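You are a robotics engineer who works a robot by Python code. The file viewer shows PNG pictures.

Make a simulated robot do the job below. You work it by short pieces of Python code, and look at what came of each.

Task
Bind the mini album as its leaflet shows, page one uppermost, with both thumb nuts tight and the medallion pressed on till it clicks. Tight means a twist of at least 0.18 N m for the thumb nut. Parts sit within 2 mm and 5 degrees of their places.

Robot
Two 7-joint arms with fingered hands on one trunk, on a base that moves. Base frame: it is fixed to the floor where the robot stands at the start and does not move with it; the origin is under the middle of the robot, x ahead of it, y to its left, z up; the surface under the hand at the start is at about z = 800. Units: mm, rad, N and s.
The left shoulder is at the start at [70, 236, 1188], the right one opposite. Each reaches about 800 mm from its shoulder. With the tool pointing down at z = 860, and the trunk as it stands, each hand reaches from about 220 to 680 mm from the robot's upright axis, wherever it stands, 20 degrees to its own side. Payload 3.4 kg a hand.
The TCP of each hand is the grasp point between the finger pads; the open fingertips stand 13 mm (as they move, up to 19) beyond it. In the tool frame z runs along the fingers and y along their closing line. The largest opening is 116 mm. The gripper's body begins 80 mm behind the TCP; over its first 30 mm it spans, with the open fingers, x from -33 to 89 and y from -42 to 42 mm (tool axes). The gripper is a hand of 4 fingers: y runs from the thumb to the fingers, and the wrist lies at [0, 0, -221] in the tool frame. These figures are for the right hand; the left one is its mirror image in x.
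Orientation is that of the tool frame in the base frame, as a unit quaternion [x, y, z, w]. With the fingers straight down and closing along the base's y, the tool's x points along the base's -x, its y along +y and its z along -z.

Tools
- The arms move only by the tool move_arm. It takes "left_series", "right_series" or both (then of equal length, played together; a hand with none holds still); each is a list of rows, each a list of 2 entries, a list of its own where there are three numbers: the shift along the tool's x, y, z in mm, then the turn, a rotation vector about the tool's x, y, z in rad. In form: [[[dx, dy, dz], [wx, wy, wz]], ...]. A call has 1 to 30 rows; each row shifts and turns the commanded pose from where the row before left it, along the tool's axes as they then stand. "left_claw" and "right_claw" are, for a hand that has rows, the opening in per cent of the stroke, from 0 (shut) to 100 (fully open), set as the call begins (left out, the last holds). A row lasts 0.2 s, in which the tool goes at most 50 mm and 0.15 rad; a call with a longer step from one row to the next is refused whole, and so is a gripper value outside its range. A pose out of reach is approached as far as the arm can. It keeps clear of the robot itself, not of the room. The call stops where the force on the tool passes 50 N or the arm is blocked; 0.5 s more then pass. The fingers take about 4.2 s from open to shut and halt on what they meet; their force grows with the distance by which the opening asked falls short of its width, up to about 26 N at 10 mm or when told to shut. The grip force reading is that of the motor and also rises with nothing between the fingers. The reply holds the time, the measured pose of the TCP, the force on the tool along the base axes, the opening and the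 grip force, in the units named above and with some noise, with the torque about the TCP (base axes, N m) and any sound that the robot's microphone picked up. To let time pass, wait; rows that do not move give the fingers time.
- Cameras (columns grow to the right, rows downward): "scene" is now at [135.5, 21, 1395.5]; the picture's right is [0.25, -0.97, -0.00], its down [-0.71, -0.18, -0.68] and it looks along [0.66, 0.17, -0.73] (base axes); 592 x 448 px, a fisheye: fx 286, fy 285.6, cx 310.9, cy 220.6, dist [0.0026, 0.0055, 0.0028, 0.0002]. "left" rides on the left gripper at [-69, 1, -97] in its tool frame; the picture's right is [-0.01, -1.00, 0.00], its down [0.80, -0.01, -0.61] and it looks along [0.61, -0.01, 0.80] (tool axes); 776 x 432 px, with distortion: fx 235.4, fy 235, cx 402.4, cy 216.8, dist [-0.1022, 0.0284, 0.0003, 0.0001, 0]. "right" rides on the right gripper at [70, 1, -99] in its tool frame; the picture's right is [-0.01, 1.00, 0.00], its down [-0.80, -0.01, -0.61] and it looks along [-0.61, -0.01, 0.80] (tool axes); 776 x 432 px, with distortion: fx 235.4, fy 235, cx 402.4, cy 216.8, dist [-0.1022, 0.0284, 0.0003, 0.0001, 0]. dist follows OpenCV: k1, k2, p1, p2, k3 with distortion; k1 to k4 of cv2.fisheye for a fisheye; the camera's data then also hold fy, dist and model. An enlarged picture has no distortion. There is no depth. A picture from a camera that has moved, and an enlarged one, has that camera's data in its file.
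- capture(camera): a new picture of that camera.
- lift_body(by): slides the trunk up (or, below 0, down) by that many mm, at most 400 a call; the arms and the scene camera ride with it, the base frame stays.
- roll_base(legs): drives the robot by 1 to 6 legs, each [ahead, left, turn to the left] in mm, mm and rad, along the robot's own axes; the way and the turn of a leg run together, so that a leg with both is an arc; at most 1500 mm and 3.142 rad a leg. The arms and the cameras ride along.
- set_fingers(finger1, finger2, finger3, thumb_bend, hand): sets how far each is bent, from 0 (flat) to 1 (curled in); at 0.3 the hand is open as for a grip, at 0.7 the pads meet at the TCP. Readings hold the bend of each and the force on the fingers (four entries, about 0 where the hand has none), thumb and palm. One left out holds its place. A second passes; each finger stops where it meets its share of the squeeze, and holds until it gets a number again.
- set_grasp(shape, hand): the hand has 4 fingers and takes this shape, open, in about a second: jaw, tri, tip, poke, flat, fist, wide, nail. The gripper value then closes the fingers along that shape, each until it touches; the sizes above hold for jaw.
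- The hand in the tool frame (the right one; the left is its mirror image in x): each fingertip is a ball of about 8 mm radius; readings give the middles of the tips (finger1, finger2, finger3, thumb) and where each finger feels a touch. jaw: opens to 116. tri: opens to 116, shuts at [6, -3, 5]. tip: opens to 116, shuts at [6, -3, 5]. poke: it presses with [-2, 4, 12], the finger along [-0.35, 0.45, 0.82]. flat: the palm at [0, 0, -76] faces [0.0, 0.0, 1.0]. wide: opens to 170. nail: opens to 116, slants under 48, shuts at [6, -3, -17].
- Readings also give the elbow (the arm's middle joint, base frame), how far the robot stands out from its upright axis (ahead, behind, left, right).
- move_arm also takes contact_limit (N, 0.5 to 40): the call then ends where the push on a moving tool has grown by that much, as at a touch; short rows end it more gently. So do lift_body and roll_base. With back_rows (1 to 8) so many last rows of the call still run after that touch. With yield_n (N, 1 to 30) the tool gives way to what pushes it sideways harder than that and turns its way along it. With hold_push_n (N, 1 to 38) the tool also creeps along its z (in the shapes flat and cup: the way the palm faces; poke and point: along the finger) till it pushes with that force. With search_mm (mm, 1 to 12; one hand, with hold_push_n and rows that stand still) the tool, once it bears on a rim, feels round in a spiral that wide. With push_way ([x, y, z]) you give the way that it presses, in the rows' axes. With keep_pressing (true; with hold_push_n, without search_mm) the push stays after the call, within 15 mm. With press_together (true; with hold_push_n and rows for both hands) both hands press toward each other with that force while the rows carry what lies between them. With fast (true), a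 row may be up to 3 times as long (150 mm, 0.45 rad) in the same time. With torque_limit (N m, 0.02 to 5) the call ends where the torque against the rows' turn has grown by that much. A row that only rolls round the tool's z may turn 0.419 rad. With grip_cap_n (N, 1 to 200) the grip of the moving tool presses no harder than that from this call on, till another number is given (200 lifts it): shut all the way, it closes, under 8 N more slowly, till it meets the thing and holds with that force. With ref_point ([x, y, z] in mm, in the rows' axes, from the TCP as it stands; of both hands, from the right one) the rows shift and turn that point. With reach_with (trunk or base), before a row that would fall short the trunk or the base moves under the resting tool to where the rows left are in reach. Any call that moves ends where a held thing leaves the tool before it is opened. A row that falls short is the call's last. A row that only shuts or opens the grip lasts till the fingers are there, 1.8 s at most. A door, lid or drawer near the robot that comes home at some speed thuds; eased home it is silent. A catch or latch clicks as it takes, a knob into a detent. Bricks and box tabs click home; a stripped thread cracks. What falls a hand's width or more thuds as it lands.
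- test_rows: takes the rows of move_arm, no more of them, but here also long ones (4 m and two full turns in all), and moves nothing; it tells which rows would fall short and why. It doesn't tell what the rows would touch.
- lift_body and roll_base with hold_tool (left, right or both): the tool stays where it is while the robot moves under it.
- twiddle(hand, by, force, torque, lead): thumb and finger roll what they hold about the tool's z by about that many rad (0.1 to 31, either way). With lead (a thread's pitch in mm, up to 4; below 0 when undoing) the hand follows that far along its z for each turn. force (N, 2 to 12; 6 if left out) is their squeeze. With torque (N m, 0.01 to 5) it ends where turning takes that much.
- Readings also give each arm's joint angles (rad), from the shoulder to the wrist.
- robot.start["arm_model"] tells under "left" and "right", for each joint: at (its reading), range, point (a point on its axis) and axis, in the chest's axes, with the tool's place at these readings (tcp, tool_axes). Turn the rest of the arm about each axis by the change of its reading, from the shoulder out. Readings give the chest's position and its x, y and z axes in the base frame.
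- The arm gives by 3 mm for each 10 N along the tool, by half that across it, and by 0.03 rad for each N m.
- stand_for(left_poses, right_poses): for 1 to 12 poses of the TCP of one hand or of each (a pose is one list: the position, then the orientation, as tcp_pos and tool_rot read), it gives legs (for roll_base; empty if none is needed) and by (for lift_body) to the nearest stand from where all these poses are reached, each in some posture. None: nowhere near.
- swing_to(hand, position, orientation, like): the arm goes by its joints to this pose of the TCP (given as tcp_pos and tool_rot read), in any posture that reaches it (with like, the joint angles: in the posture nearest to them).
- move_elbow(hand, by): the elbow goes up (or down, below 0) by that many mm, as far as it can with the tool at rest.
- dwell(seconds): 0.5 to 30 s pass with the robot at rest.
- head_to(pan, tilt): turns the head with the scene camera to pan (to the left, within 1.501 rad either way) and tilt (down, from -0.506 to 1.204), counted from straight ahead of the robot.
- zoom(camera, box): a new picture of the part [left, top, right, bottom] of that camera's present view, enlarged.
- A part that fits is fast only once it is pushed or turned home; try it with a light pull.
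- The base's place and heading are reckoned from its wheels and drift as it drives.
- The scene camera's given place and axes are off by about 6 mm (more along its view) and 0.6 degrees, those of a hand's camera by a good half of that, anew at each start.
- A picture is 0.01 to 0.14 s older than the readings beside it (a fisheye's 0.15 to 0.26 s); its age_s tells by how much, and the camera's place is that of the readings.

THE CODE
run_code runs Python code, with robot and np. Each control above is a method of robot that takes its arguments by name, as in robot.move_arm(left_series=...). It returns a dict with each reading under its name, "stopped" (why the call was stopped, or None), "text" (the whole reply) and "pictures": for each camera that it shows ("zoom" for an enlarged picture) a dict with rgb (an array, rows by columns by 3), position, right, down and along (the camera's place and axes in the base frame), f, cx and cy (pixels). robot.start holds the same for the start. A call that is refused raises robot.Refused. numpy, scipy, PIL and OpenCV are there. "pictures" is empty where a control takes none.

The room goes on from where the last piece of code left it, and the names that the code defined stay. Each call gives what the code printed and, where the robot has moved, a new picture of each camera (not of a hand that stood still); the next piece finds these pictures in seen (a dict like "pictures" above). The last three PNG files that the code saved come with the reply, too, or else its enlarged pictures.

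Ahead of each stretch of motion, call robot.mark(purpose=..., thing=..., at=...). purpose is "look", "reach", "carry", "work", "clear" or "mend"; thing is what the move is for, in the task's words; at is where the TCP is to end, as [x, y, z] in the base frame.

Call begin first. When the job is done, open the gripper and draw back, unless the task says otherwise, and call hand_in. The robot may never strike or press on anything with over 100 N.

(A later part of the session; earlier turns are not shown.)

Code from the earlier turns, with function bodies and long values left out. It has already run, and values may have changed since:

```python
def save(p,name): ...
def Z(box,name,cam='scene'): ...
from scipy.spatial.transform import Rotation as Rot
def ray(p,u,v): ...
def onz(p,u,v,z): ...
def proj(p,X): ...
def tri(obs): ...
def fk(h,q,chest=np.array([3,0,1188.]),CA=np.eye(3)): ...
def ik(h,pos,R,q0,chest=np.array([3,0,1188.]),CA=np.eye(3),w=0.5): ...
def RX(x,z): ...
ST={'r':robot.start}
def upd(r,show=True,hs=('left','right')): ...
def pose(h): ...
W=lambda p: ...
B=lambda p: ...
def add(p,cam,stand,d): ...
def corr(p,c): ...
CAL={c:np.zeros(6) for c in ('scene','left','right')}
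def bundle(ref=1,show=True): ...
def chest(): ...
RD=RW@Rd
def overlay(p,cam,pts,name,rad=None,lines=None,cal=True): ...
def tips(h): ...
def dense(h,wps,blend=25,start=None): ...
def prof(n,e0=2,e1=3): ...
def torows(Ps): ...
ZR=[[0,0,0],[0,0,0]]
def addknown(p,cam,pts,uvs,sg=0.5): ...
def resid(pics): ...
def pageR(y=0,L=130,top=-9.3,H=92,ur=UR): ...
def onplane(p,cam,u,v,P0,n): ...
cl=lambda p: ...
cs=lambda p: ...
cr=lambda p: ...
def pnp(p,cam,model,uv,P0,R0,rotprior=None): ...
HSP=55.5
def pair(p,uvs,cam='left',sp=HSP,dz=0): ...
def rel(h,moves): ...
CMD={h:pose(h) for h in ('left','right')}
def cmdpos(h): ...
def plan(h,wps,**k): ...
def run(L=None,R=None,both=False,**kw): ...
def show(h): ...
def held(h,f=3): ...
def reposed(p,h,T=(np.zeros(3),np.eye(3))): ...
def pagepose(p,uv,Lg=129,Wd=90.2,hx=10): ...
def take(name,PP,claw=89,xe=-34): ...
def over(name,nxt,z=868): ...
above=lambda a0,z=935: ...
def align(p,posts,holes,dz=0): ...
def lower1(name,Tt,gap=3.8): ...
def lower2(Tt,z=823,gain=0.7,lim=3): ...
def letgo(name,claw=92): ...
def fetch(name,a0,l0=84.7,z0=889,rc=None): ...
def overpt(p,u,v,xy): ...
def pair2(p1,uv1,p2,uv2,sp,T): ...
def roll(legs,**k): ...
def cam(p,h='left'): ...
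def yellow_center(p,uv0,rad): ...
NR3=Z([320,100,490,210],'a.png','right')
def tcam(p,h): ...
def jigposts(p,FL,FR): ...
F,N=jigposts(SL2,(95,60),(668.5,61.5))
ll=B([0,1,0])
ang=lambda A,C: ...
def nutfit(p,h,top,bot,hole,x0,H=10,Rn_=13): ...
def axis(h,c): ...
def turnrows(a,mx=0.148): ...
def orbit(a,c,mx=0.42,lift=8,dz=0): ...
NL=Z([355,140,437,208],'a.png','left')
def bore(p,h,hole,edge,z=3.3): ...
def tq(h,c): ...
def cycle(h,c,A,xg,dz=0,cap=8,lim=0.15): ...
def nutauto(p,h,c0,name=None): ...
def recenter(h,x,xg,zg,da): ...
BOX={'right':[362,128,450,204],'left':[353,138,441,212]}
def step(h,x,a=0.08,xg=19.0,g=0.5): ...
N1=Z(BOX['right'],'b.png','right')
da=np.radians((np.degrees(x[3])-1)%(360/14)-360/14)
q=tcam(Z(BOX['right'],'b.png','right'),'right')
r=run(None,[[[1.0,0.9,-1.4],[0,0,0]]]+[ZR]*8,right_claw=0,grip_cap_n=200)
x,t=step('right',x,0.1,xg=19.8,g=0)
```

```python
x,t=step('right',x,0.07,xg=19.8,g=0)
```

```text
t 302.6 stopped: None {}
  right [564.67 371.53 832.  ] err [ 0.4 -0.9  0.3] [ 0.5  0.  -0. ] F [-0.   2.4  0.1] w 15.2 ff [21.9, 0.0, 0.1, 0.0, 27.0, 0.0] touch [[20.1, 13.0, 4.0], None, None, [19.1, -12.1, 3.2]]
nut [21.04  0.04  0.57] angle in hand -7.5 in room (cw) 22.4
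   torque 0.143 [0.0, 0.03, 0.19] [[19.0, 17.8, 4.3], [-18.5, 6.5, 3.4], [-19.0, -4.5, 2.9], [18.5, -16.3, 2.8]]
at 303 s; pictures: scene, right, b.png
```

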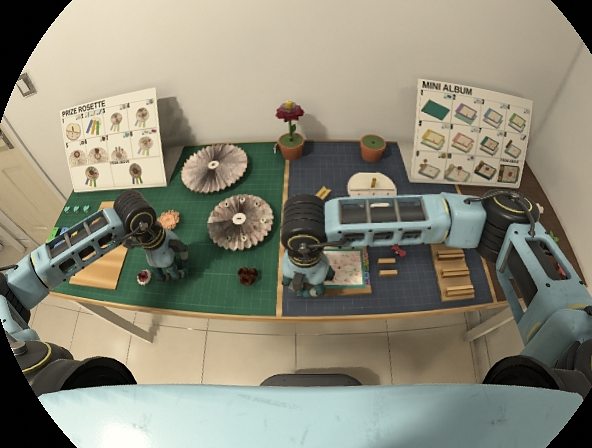

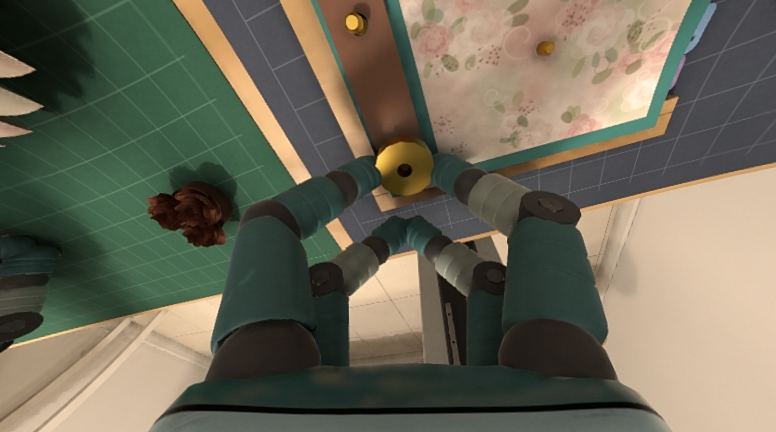

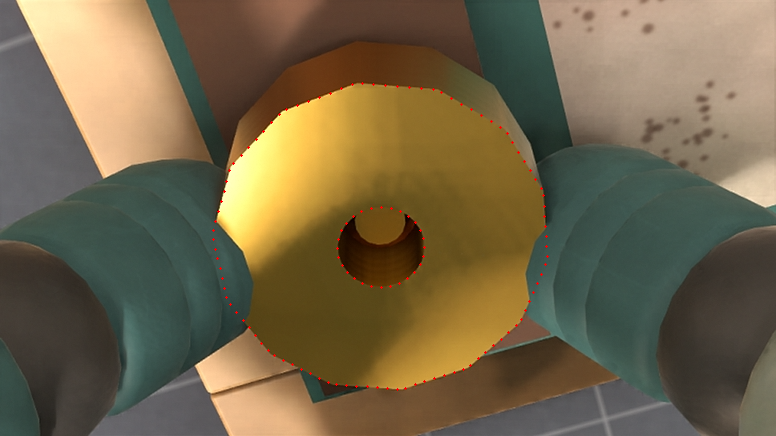

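```python
q=tcam(seen['right'],'right')
for n,uv,c,a in (('before',(458,20),(21.5,0.7,2.2),2.9),('after 1st',(334,19),(25.24,-0.55,3.42),5.7),('after tip',(334.5,51),(14.77,-2.93,3.8),11.1),('regrip',(382,15),(20.74,0.94,0.3),0.5),('closed',(380.5,19),(19.73,0.49,0.76),0.6),('s1',(366,23),(19.61,0.4,0.68),-3.5),('s2',(353,22),(21.04,0.04,0.57),-7.5)):
    X=onz(q,*uv,c[2]+4)-c; print(n,round(np.hypot(*X[:2]),1),round((a-np.degrees(np.arctan2(X[1],X[0])))%(360/14),1))
ts=[]
for i in range(2):
    ST['r']=robot.dwell(seconds=0.5); ts.append(tq('right',x[:3])); print(ST['r']['right_torque'],ST['r']['right_mean force'])
print(ts)
```

```text
before 55.9 10.6
after 1st 55.3 4.9
after tip 55.8 8.9
regrip 55.7 9.0
closed 55.7 9.2
s1 55.7 10.1
s2 55.8 10.3
[0.02, 0.01, 0.01] [-2.06, 3.55, -0.13]
[0.0, 0.04, 0.02] [-3.85, 3.98, 0.18]
[np.float64(-0.03284693559629771), np.float64(-0.011773629607513134)]
at 304 s; pictures: scene
```

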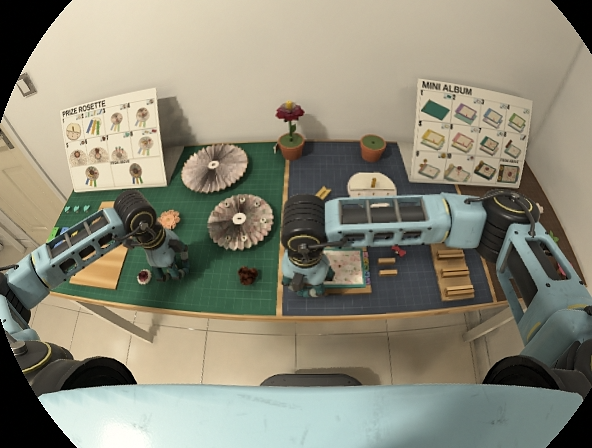

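```python
robot.mark(purpose='clear',thing='thumb nut',at=B([600,170,920]).tolist())
r=run(None,[ZR],right_claw=34)
x=nutauto(Z(BOX['right'],'b.png','right'),'right',[22,0,1.5],'b.png'); JS=Z([285,225,385,305],'c.png')
```

```text
t 305.3 stopped: None {}
  right [563.55 372.01 830.7 ] err [-0.8 -0.4 -1. ] [0.4 0.  0.1] F [-1.5  0.8  0.2] w 39.8 ff [0.0, 0.0, 0.0, 0.0, 0.1, 0.1] touch None
nut [22.13 -0.22  1.5 ] angle in hand -10.2 in room (cw) 19.8
at 305 s; pictures: scene, right, b.png, c.png
```

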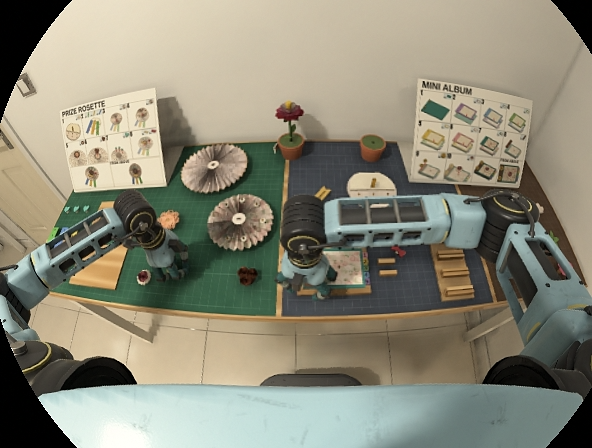

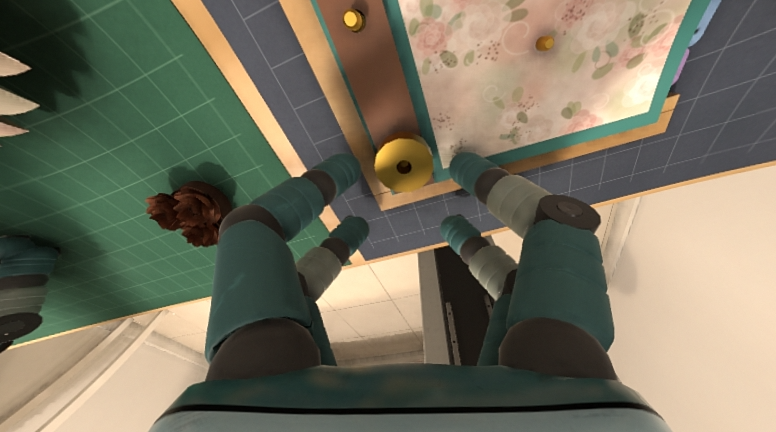

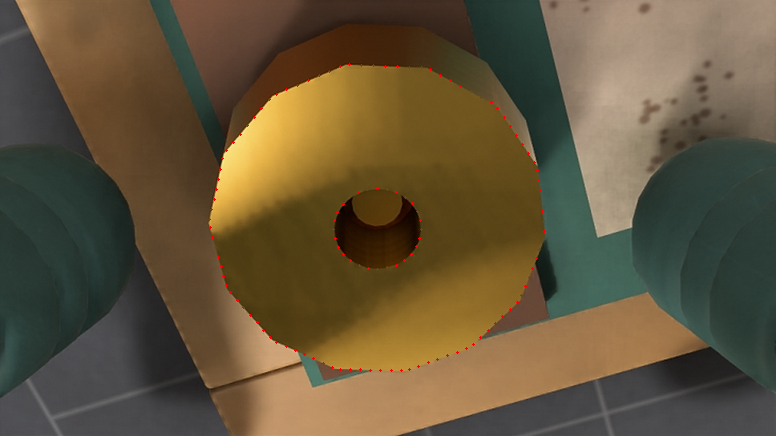

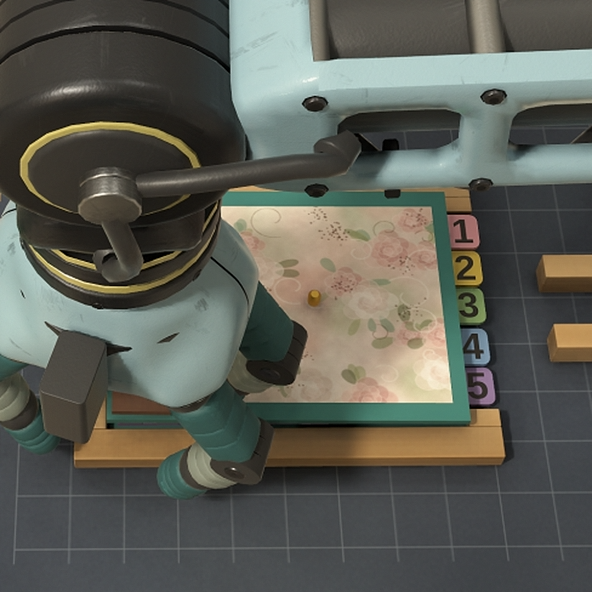

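```python
p,M=CMD['left']
robot.mark(purpose='carry',thing='thumb nut',at=B([660,580,890]).tolist())
Rl=Rot.from_euler('z',30,degrees=True).as_matrix()@RD
r=run(plan('left',[(p+[0,0,60],M),(B([660,600,890]),Rl)],step=30,blend=30,e0=4),None)
x=nutauto(Z(BOX['right'],'b.png','right'),'right',[22,0,1.5],'b.png')
xl=nutauto(Z(BOX['left'],'c.png','left'),'left',[-19.5,-0.3,2.5],'c.png')
```

```text
t 308.0 stopped: None {}
  left [659.29 598.65 891.1 ] err [-0.7 -1.4  1.1] [ 0.3  0.2 -0.1] F [ 0.2  1.1 -0.7] w 12.9 ff [7.2, 0.0, 0.0, 0.0, 7.2, 0.1] touch [[-18.1, 11.2, 3.9], None, None, [-19.4, -13.4, 3.8]]
nut [22.38 -0.25  1.54] angle in hand -10.1 in room (cw) 19.9
nut [-19.75  -0.72   2.26] angle in hand -7.6 in room (cw) 12.4
at 308 s; pictures: scene, left, b.png, c.png
```

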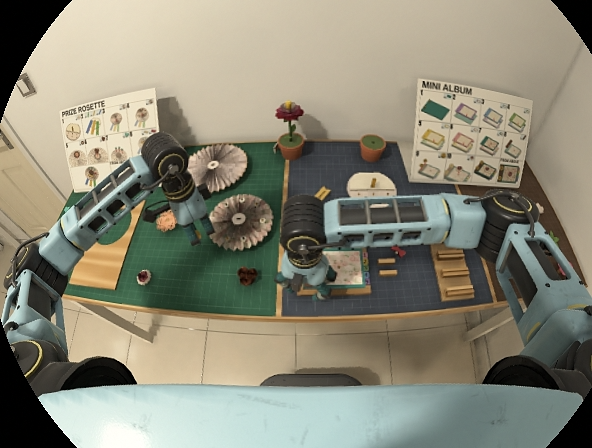

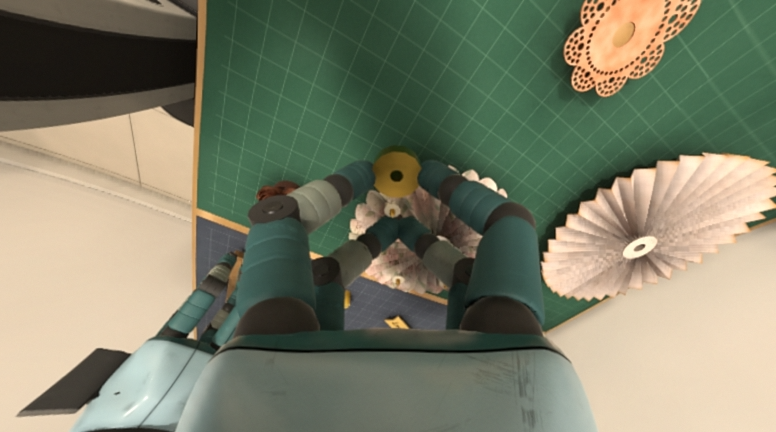

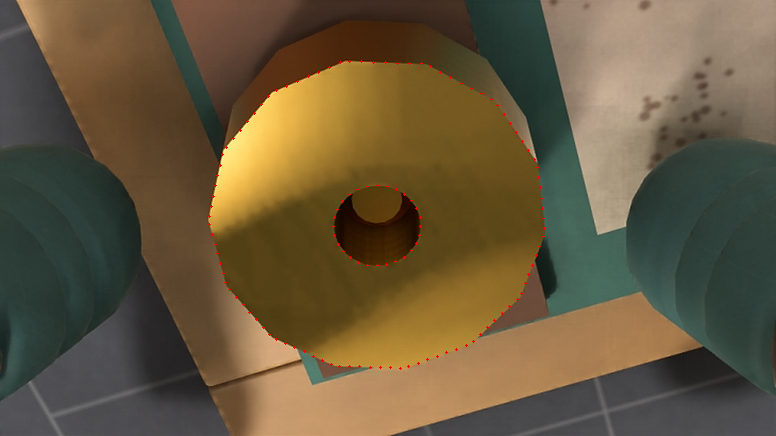

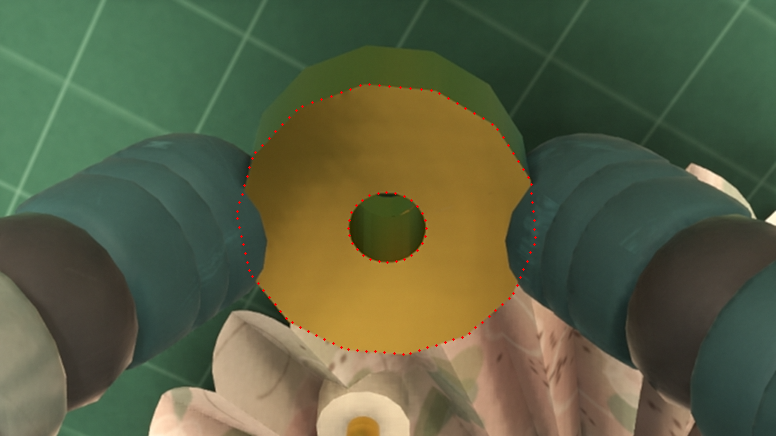

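```python
robot.mark(purpose='work',thing='thumb nut',at=CMD['right'][0].tolist())
da=np.radians(np.degrees(x[3])-5); print(np.degrees(da))
r=run(None,recenter('right',x,19.8,1.8,da)+[ZR]*2,right_claw=28)
x=nutauto(Z(BOX['right'],'b.png','right'),'right',[19.8,0,1.8],'b.png')
```

```text
-15.068626663512545
t 309.3 stopped: None {}
  right [566.55 364.77 831.8 ] err [ 0.7 -2.  -0.2] [ 0.  -0.2  0.2] F [ 0.6  0.3 -0.4] w 32.7 ff [0.0, 0.0, 0.1, 0.1, 0.0, 0.1] touch None
nut [17.97 -1.55  2.49] angle in hand 5.2 in room (cw) 20.3
at 309 s; pictures: scene, right, b.png
```

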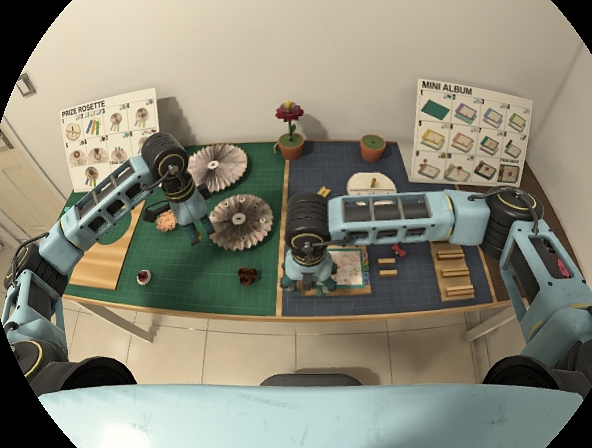

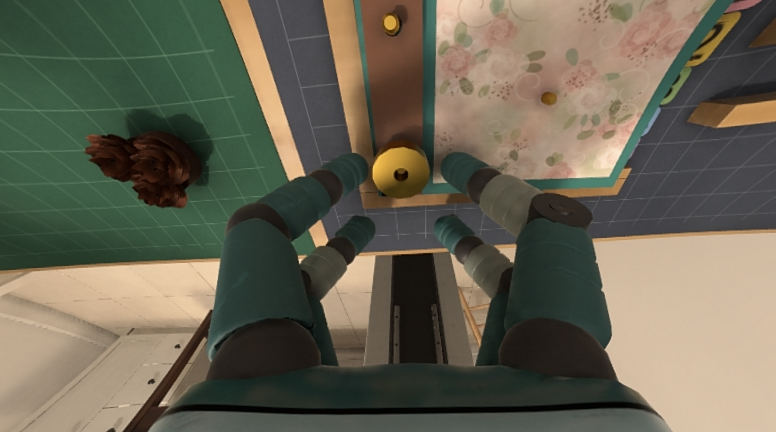

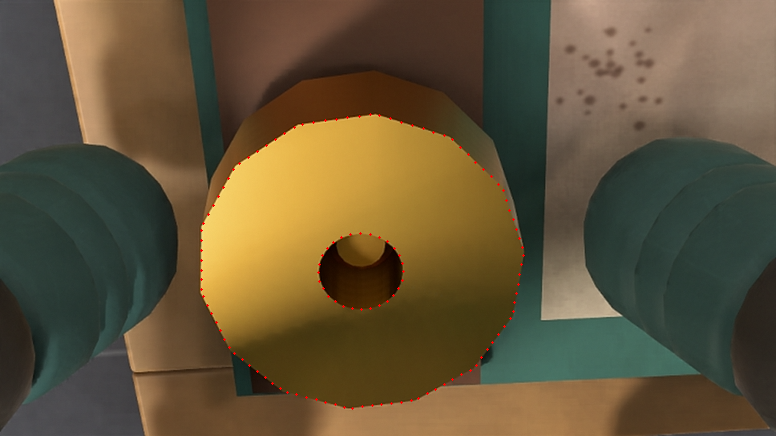

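```python
r=run(None,[[[-1.3,-1.2,0.6],[0,0,0]]]+[ZR]*7,right_claw=0,grip_cap_n=200)
x=nutauto(Z(BOX['right'],'a.png','right'),'right',[19.6,0,1.5],'a.png'); print(r['right_torque'])
if abs(x[0]-19.7)<1.1:
    r=run(None,orbit(0.2,x[:3]*[1,1,0],mx=0.07,lift=0))
    x=nutauto(Z(BOX['right'],'b.png','right'),'right',x[:3],'b.png'); print(tq('right',x[:3]),r['right_torque'])
```

```text
t 311.3 stopped: None {}
  right [565.37 367.08 831.1 ] err [ 0.7 -0.9 -0.3] [ 0.  -0.2  0.2] F [-0.1  0.2  0.2] w 15.0 ff [23.2, 0.0, 0.0, 0.0, 23.2, 0.0] touch [[17.9, 11.7, 4.4], None, None, [18.9, -11.6, 3.2]]
nut [19.12  0.38  1.38] angle in hand 5.2 in room (cw) 20.3
[-0.06, 0.03, 0.05]
t 312.5 stopped: None {}
  right [565.93 370.86 831.1 ] err [ 0.6 -0.9 -0.2] [ 0.4 -0.2 -0.7] F [ 1.2  0.6 -0.8] w 15.0 ff [25.6, 0.1, 0.0, 0.0, 26.0, 0.0] touch [[18.2, 13.2, 3.8], None, None, [18.1, -11.9, 3.2]]
nut [19.02  0.23  1.41] angle in hand -1.6 in room (cw) 24.1
0.25393082840554043 [-0.01, 0.02, 0.27]
at 312 s; pictures: scene, right, a.png, b.png
```

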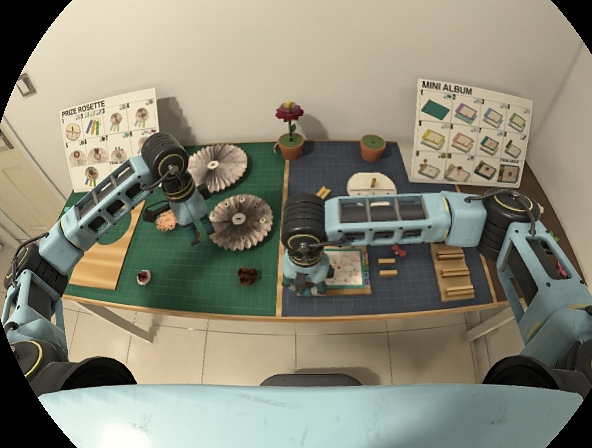

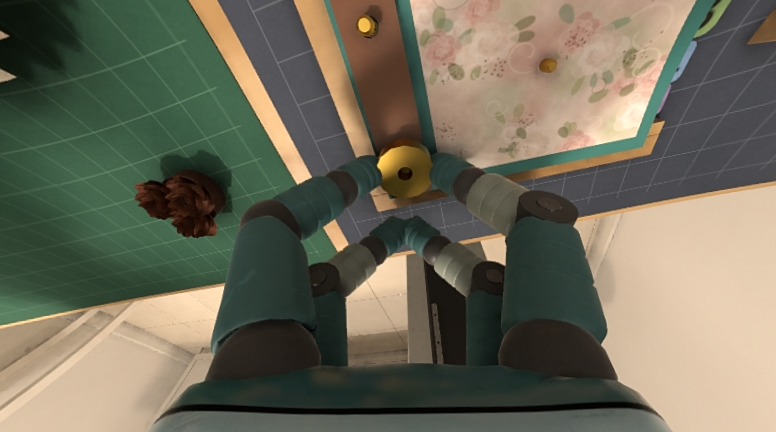

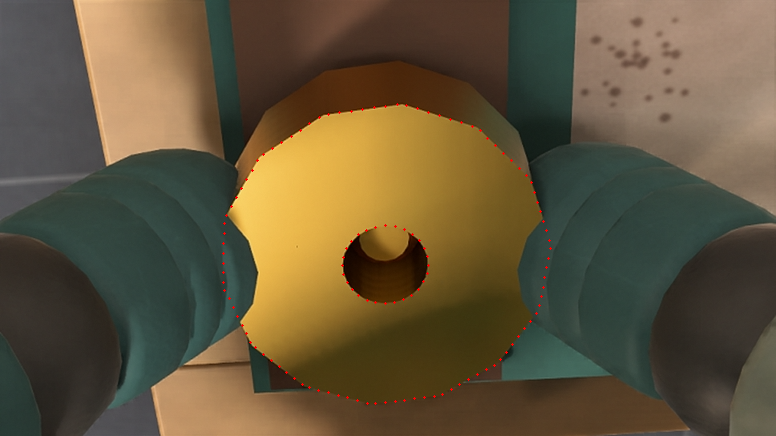

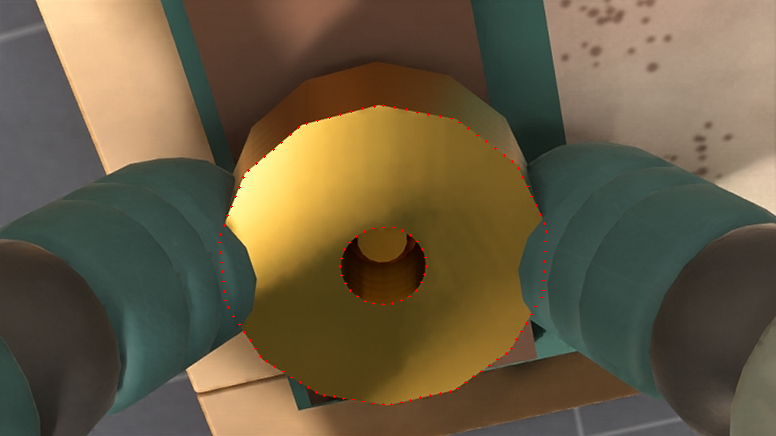

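```python
r=run(None,orbit(0.12,x[:3]*[1,1,0],mx=0.035,lift=0),right_claw=32)
x=nutauto(Z(BOX['right'],'b.png','right'),'right',x[:3],'b.png'); JS=Z([285,225,385,305],'c.png')
```

```text
t 313.9 stopped: None {}
  right [567.34 371.46 832.5 ] err [ 1.3 -2.5  1.2] [ 0.1 -0.1  0. ] F [-0.2  0.2 -0.5] w 37.0 ff [0.0, 0.0, 0.0, 0.1, 0.0, 0.0] touch None
nut [19.31 -0.43  2.49] angle in hand -9.9 in room (cw) 23.3
at 314 s; pictures: scene, right, b.png, c.png
```

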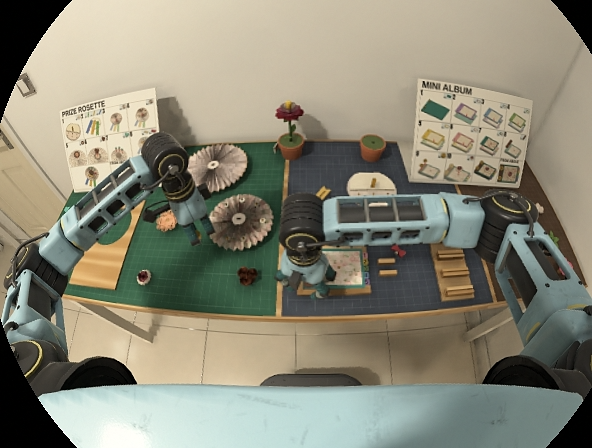

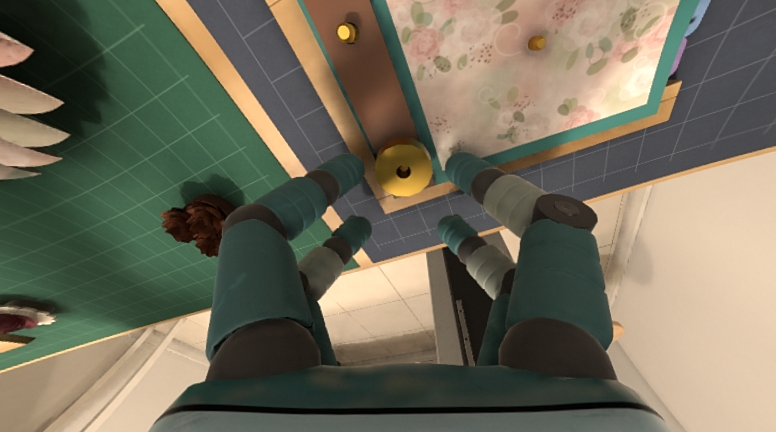

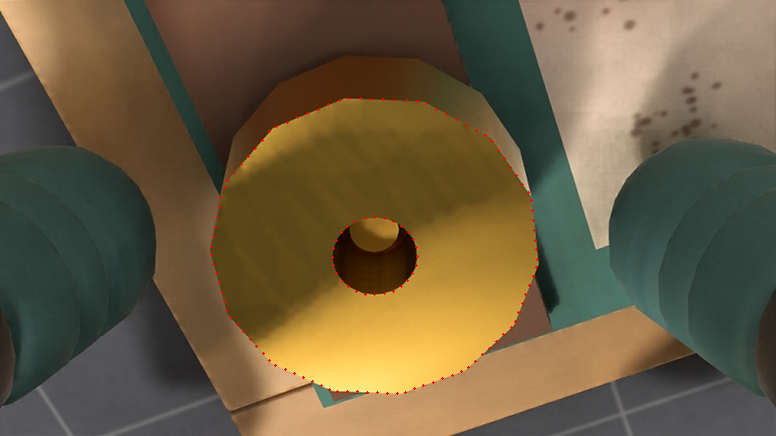

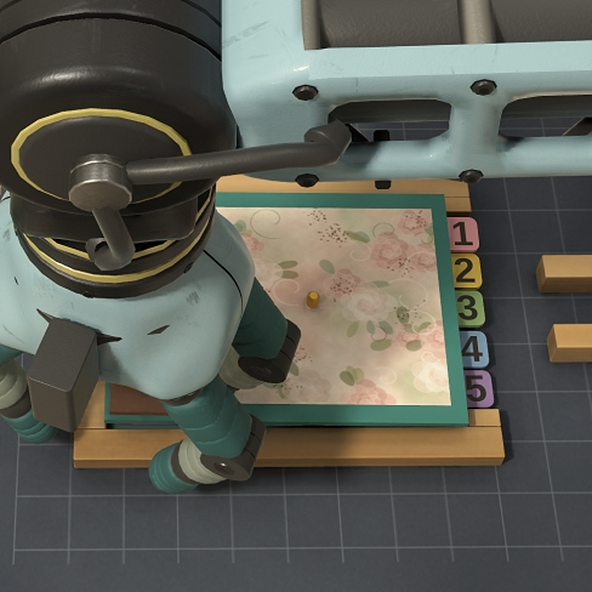

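```python
p,M=CMD['right']
Rl=Rot.from_euler('z',85,degrees=True).as_matrix()@RD
TL=F-Rl@[-19.75,-0.7,0]; TL[2]=886
rowsR=plan('right',[(p+[0,0,50],M),(B([640,150,905]),RD)],blend=25,e0=3); rowsL=[ZR]*6+plan('left',[(TL,Rl)],step=35,e0=3)+[ZR]
n=max(len(rowsL),len(rowsR)); t=robot.test_rows(left_series=rowsL+[ZR]*(n-len(rowsL)),right_series=rowsR+[ZR]*(n-len(rowsR)))['text']; print(t); assert t.startswith('every')
robot.mark(purpose='carry',thing='thumb nut',at=[TL[0],TL[1],837])
r=run(rowsL,rowsR); print(r['left_joint angles'])
NP=Z([320,20,520,160],'a.png','left'); xl=nutauto(Z(BOX['left'],'c.png','left'),'left',[-19.5,-0.3,2.5],'c.png'); SR=Z([340,190,500,320],'b.png','right')
```

```text
every row is in reach
left fingertips at the last pose, as now bent (base frame): [[697.0, 215.0, 882.0], [737.0, 217.0, 881.0], [740.0, 227.0, 882.0], [706.0, 248.0, 882.0]]
right fingertips at the last pose, as now bent (base frame): [[626.0, 5.0, 898.0], [635.0, 42.0, 898.0], [686.0, 31.0, 899.0], [678.0, -5.0, 898.0]]
t 318.9 stopped: None {}
  left [660.14 364.72 886.3 ] err [0.7 0.2 0.3] [0.  0.1 0.2] F [0.5 0.3 0.3] w 13.5 ff [7.4, 0.1, 0.0, 0.1, 7.4, 0.0] touch [[-17.7, 11.9, 3.5], None, None, [-19.6, -11.9, 4.9]]
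  right [640.39 146.81 904.  ] err [ 0.4 -3.2 -1. ] [-0.1 -0.1  0.1] F [-0.1 -0.2  0.8] w 36.9 ff [0.0, 0.0, 0.0, 0.1, 0.0, 0.0] touch None
[1.019, 0.211, -1.161, 1.553, -2.135, 1.799, 2.642]
nut [-19.68  -0.34   2.04] angle in hand -8.1 in room (cw) 8.6
at 319 s; pictures: scene, right, left, a.png, c.png, b.png
```

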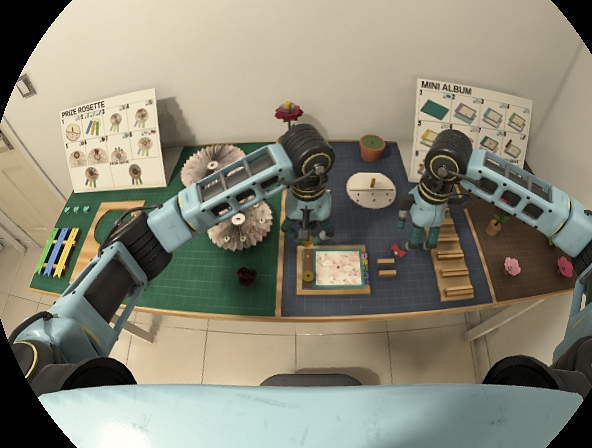

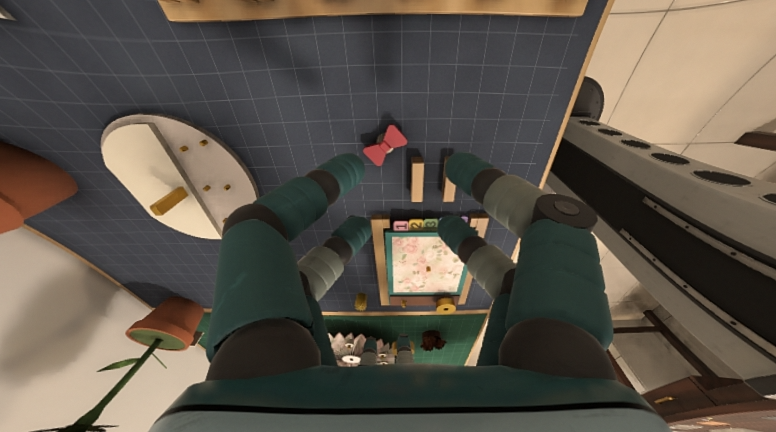

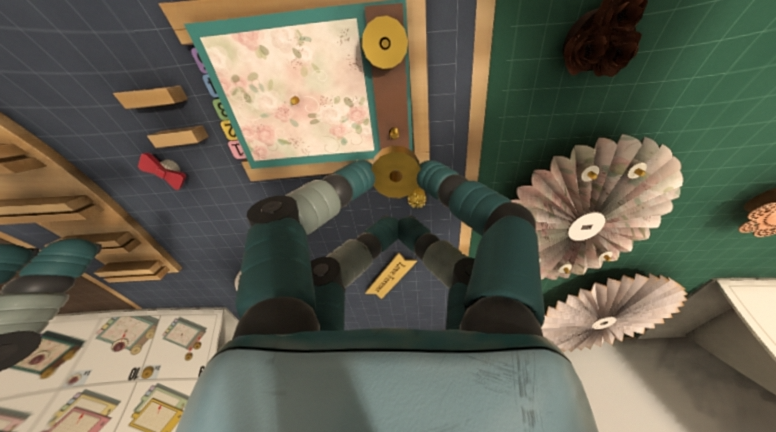

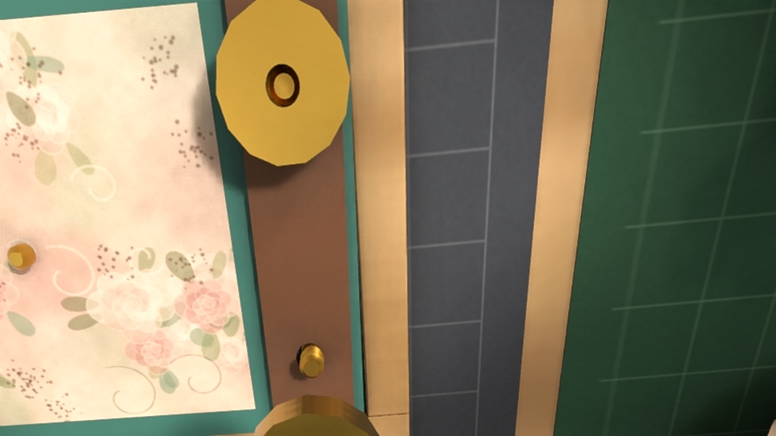

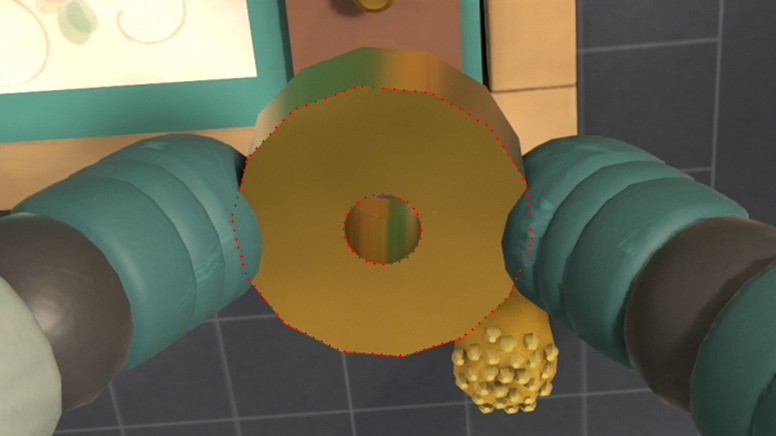

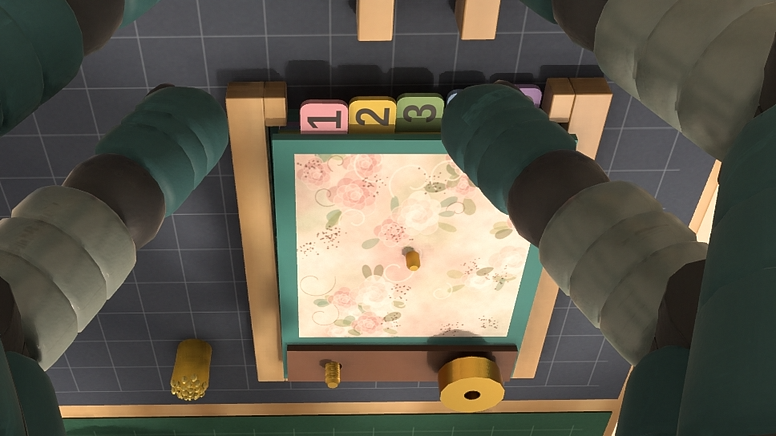

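```python
TT=(CMD['left'][0],pose('left')[1]); q0=corr(reposed(NP,'left',TT),CAL['left'])
Np,Fp=pair(reposed(NP,'left',TT),[(284,86),(312.5,365.5)]); print(W(Np),W(Fp))
n0,f0,s0=onz(q0,284,86,825.8),onz(q0,312.5,365.5,825.8),onz(q0,16,259.5,824.3); print(W(n0),W(f0),W(s0),'stamen',W(onz(cam(SR,'right'),190,385,826)),W(onz(cam(SR,'right'),333,385,826)))
NUTL=np.array([-19.7,-0.4,11.5])
Rl=Rot.from_euler('z',70,degrees=True).as_matrix()@RD
TL=f0-Rl@NUTL+[0,0,3]
r=run(plan('left',[(TL+[0,0,12],Rl),(TL,Rl)],step=20,blend=8)+[ZR],None)
NP2=Z([240,0,480,160],'a.png','left'); SR=Z([370,270,470,330],'b.png','right'); JS=Z([285,235,345,295],'c.png')
```

```text
[582.55 364.86 824.25] [638.05 364.83 824.25]
[582.58 364.95 825.8 ] [637.56 364.92 825.8 ] [608.48 299.87 824.3 ] stamen [697.95 365.51 826.  ] [640.14 366.59 826.  ]
t 320.6 stopped: None {}
  left [657.68 357.28 840.  ] err [ 1.7 -0.5 -0.3] [ 0.3 -0.2 -0.4] F [-0.4  0.   1.5] w 13.6 ff [7.8, 0.0, 0.0, 0.1, 7.4, 0.1] touch [[-18.4, 11.8, 4.2], None, None, [-19.3, -12.1, 3.9]]
at 321 s; pictures: scene, left, a.png, b.png, c.png
```

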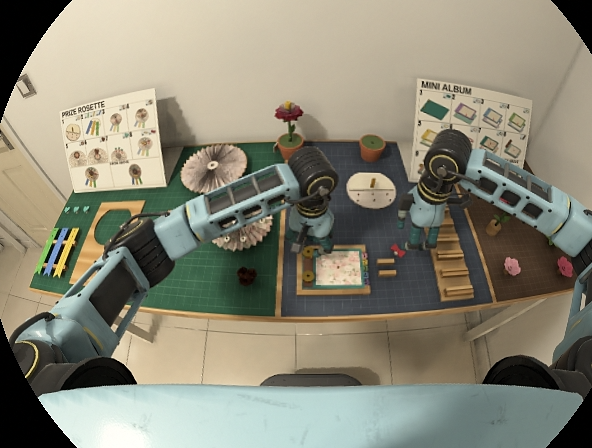

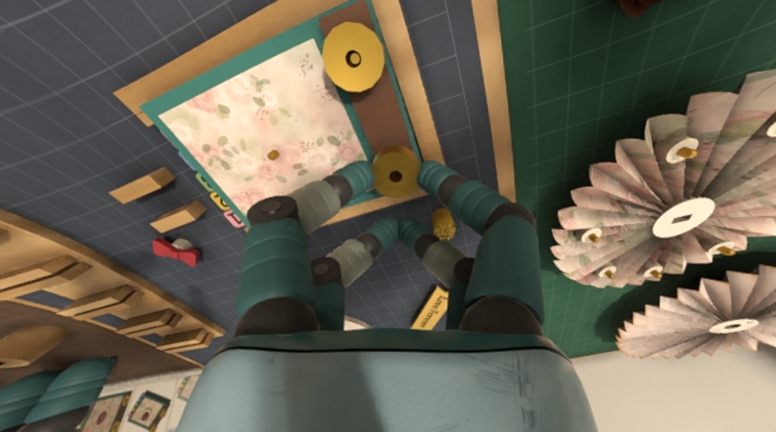

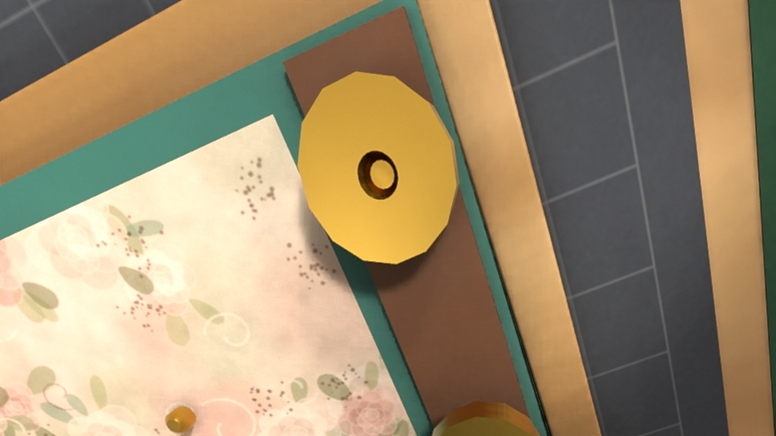

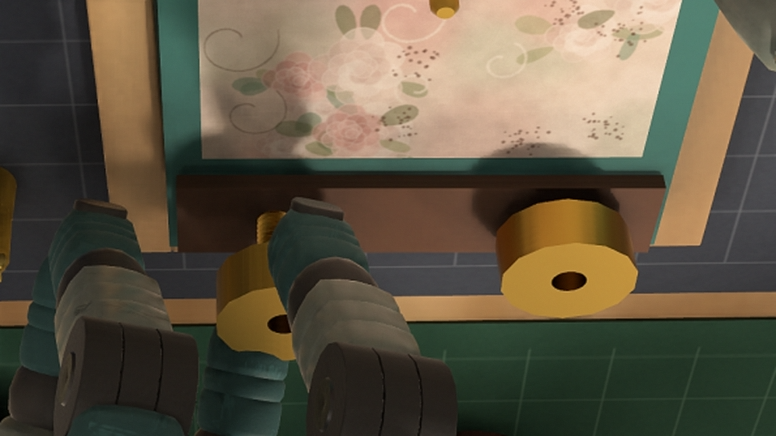

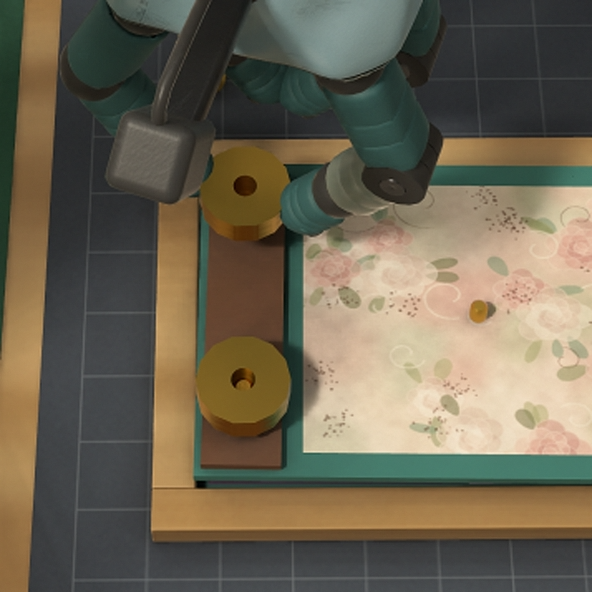

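```python
q=tcam(NL,'left'); xa=nutauto(NL,'left',[-19.5,-0.3,2.5])
g=[np.linalg.norm(onz(q,100,5,z)-onz(q,597,3,z))/2 for z in (12,16)]; print('left: mat depth',np.interp([20,20.15],g,[12,16]),g,'nut top',xa[2])
q=tcam(NR3,'right'); xa=nutauto(NR3,'right',[21,-1.3,11.5])
g=[np.linalg.norm(onz(q,203,86,z)-onz(q,687,78,z))/3 for z in (20,26)]; print('right: mat depth',np.interp([20,20.15],g,[20,26]),'nut top',xa[2])
qs=cam(SR,'right')
for zs in (819,820.5,822):
    E=[onz(qs,*uv,zs) for uv in ((175.5,188),(665.5,187),(177,251),(649,248))]; mid=np.mean(E,0); o,d=ray(qs,569,281); X=o+d*((mid-o)@ll)/(d@ll)
    print(zs,'len',np.linalg.norm(E[0]-E[1]),'wid',np.linalg.norm(E[0]-E[2]),'nut top above strip',X[2]-zs)
n1,s1=onz(cam(NP2),382.5,174.5,825.3),onz(cam(NP2),173,422,823.8)
n0,f0,s0=onz(q0,284,86,824.8),onz(q0,312.5,365.5,824.8),onz(q0,16,259.5,823.3)
print(np.linalg.norm(n1-s1),np.linalg.norm(n0-s0))
f1=n1+Rot.from_euler('z',ang(n1,s1)-ang(n0,s0)).apply((f0-n0)*HSP/np.linalg.norm(f0-n0)); print('post',W(f1),'nut',W(CMD['left'][0]+pose('left')[1]@NUTL))
print('scene',W(onz(cs(JS),243.5,379,829.5)),W(onz(cs(JS),245,186,838.3)))
```

```text
nut [-19.79  -0.36   2.09] angle in hand -7.5 in room (cw) 23.6
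left: mat depth [14.93 15.83] [np.float64(19.506263423188873), np.float64(20.179225484185313)] nut top 2.0867080382977248
nut [21.2  -1.36 11.52] angle in hand -0.5 in room (cw) 24.0
right: mat depth [24.09 24.96] nut top 11.515629976310027
819 len 92.87852032583456 wid 21.360106450274394 nut top above strip 13.186134083747334
820.5 len 92.0972548053124 wid 21.180431810478854 nut top above strip 13.075216383158704
822 len 91.3159892847901 wid 21.000757170683315 nut top above strip 12.964298682570075
68.80515657182438 70.48097863858386
post [639.21 365.06 825.3 ] nut [637.49 364.86 828.87]
scene [585.64 365.53 829.5 ] [640.81 364.99 838.3 ]
at 321 s; pictures: none, as the robot has not moved
```

```python
r=run(rel('left',[[1.2,0.2,0],[0.9,0.1,-0.8],[0,0,0]]),None)
SR=Z([370,270,470,330],'b.png','right'); NP2=Z([240,0,480,160],'a.png','left')
```

```text
t 321.4 stopped: None {}
  left [659.53 359.7  837.9 ] err [ 1.5  1.6 -1.6] [ 0.3 -0.3 -0.4] F [-0.5  0.9 -0.2] w 13.8 ff [7.6, 0.1, 0.0, 0.1, 7.5, 0.0] touch [[-18.7, 11.8, 3.6], None, None, [-19.1, -12.2, 4.1]]
at 321 s; pictures: scene, b.png, a.png
```

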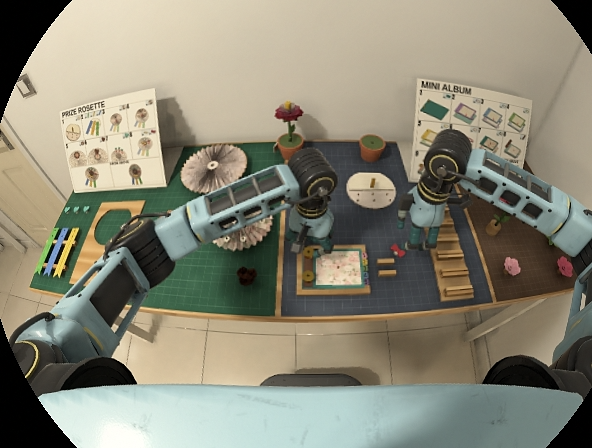

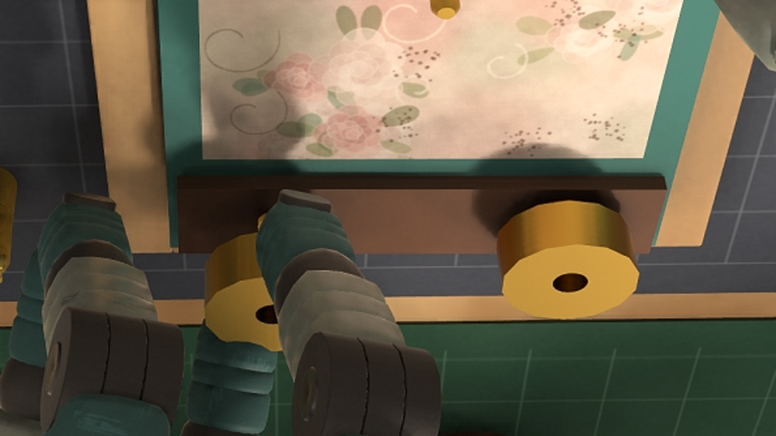

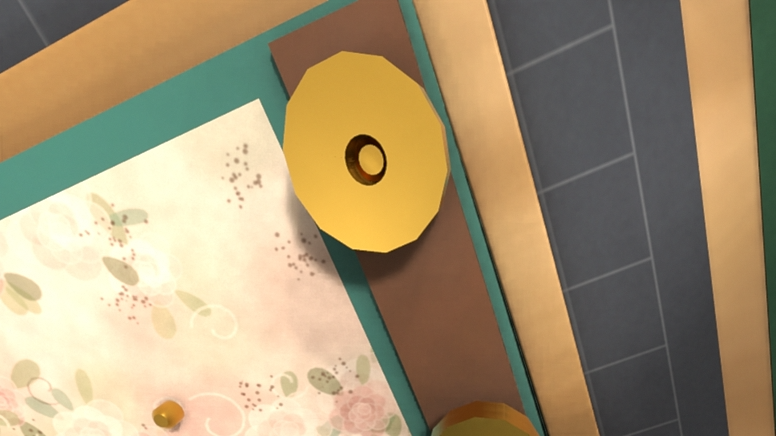

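```python
n1,s1=onz(cam(NP2),371.5,159.5,825.3),onz(cam(NP2),161,417.5,823.8)
f1=n1+Rot.from_euler('z',ang(n1,s1)-ang(n0,s0)).apply((f0-n0)*HSP/np.linalg.norm(f0-n0)); d=W(f1-CMD['left'][0]-pose('left')[1]@NUTL); print(d,np.linalg.norm(n1-s1))
r=run(rel('left',[[d[0]*0.5,d[1]*0.8,-0.3]]+[[0,0,-0.7]]*7),None,contact_limit=2.5)
NL=Z(BOX['left'],'a.png','left'); xl=nutauto(NL,'left',[-19.5,-0.3,2.5]); SR=Z([370,270,470,330],'b.png','right')
```

```text
[-0.74 -0.23 -2.81] 69.57384160619522
t 323.7 stopped: stopped in row 8 (left hand): the force on the tool changed by as much as was asked; the commanded pose now lies on the row's line, as far along as the tool got {'stopped in row 8 (left hand)': "the force on the tool changed by as much as was asked; the commanded pose now lies on the row's line, as far along as the tool got"}
  left [659.64 357.17 834.7 ] err [0. 0. 0.] [0. 0. 0.] F [0.1 0.5 0.3] w 13.9 ff [7.8, 0.0, 0.0, 0.1, 7.6, 0.1] touch [[-17.6, 12.0, 3.6], None, None, [-19.0, -12.0, 3.3]]
nut [-19.49  -0.23   1.95] angle in hand -8.3 in room (cw) 22.8
at 324 s; pictures: scene, a.png, b.png
```

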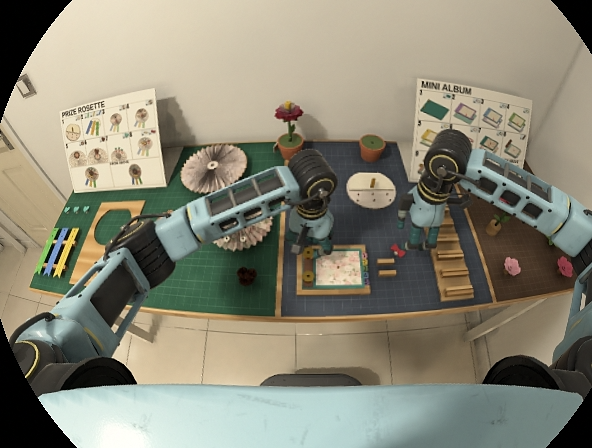

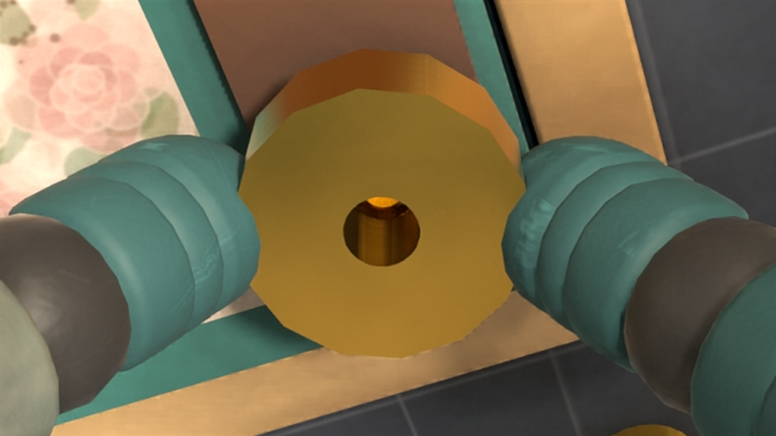

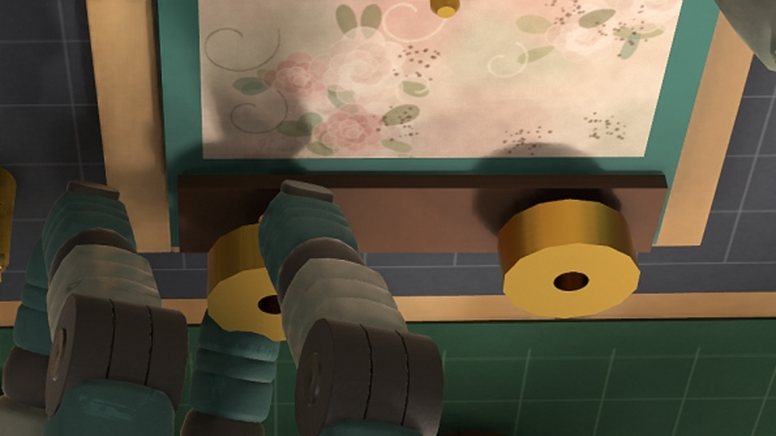

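```python
bore(NL,'left',(382,231.5),208,1.95)
robot.mark(purpose='work',thing='thumb nut',at=CMD['left'][0].tolist())
r=run(turnrows(1.8),None,ref_point=[-19.5,-0.3,5],hold_push_n=2,torque_limit=0.15)
print(r['left_joint angles'],r['left_bend'])
NL=Z(BOX['left'],'a.png','left'); xl=nutauto(NL,'left',[-19.5,-0.3,2]); SR=Z([370,270,470,330],'b.png','right')
```

```text
nut centre [-19.55  -0.32   1.95] tip depth 8.52
t 327.0 stopped: None {}
  left [628.73 349.56 835.  ] err [0. 0. 0.] [0. 0. 0.] F [-0.1 -0.6  1.8] w 14.3 ff [7.1, 0.0, 0.0, 0.0, 8.0, 0.0] touch [[-19.0, 12.4, 3.2], None, None, [-19.3, -12.0, 4.5]]
[1.148, 0.243, -1.497, 1.583, -1.991, 1.546, 0.757] [0.64, 0.72, 0.71, 0.62]
nut [-19.57  -0.3    1.45] angle in hand -9.3 in room (cw) 22.3
at 327 s; pictures: scene, left, a.png, b.png
```

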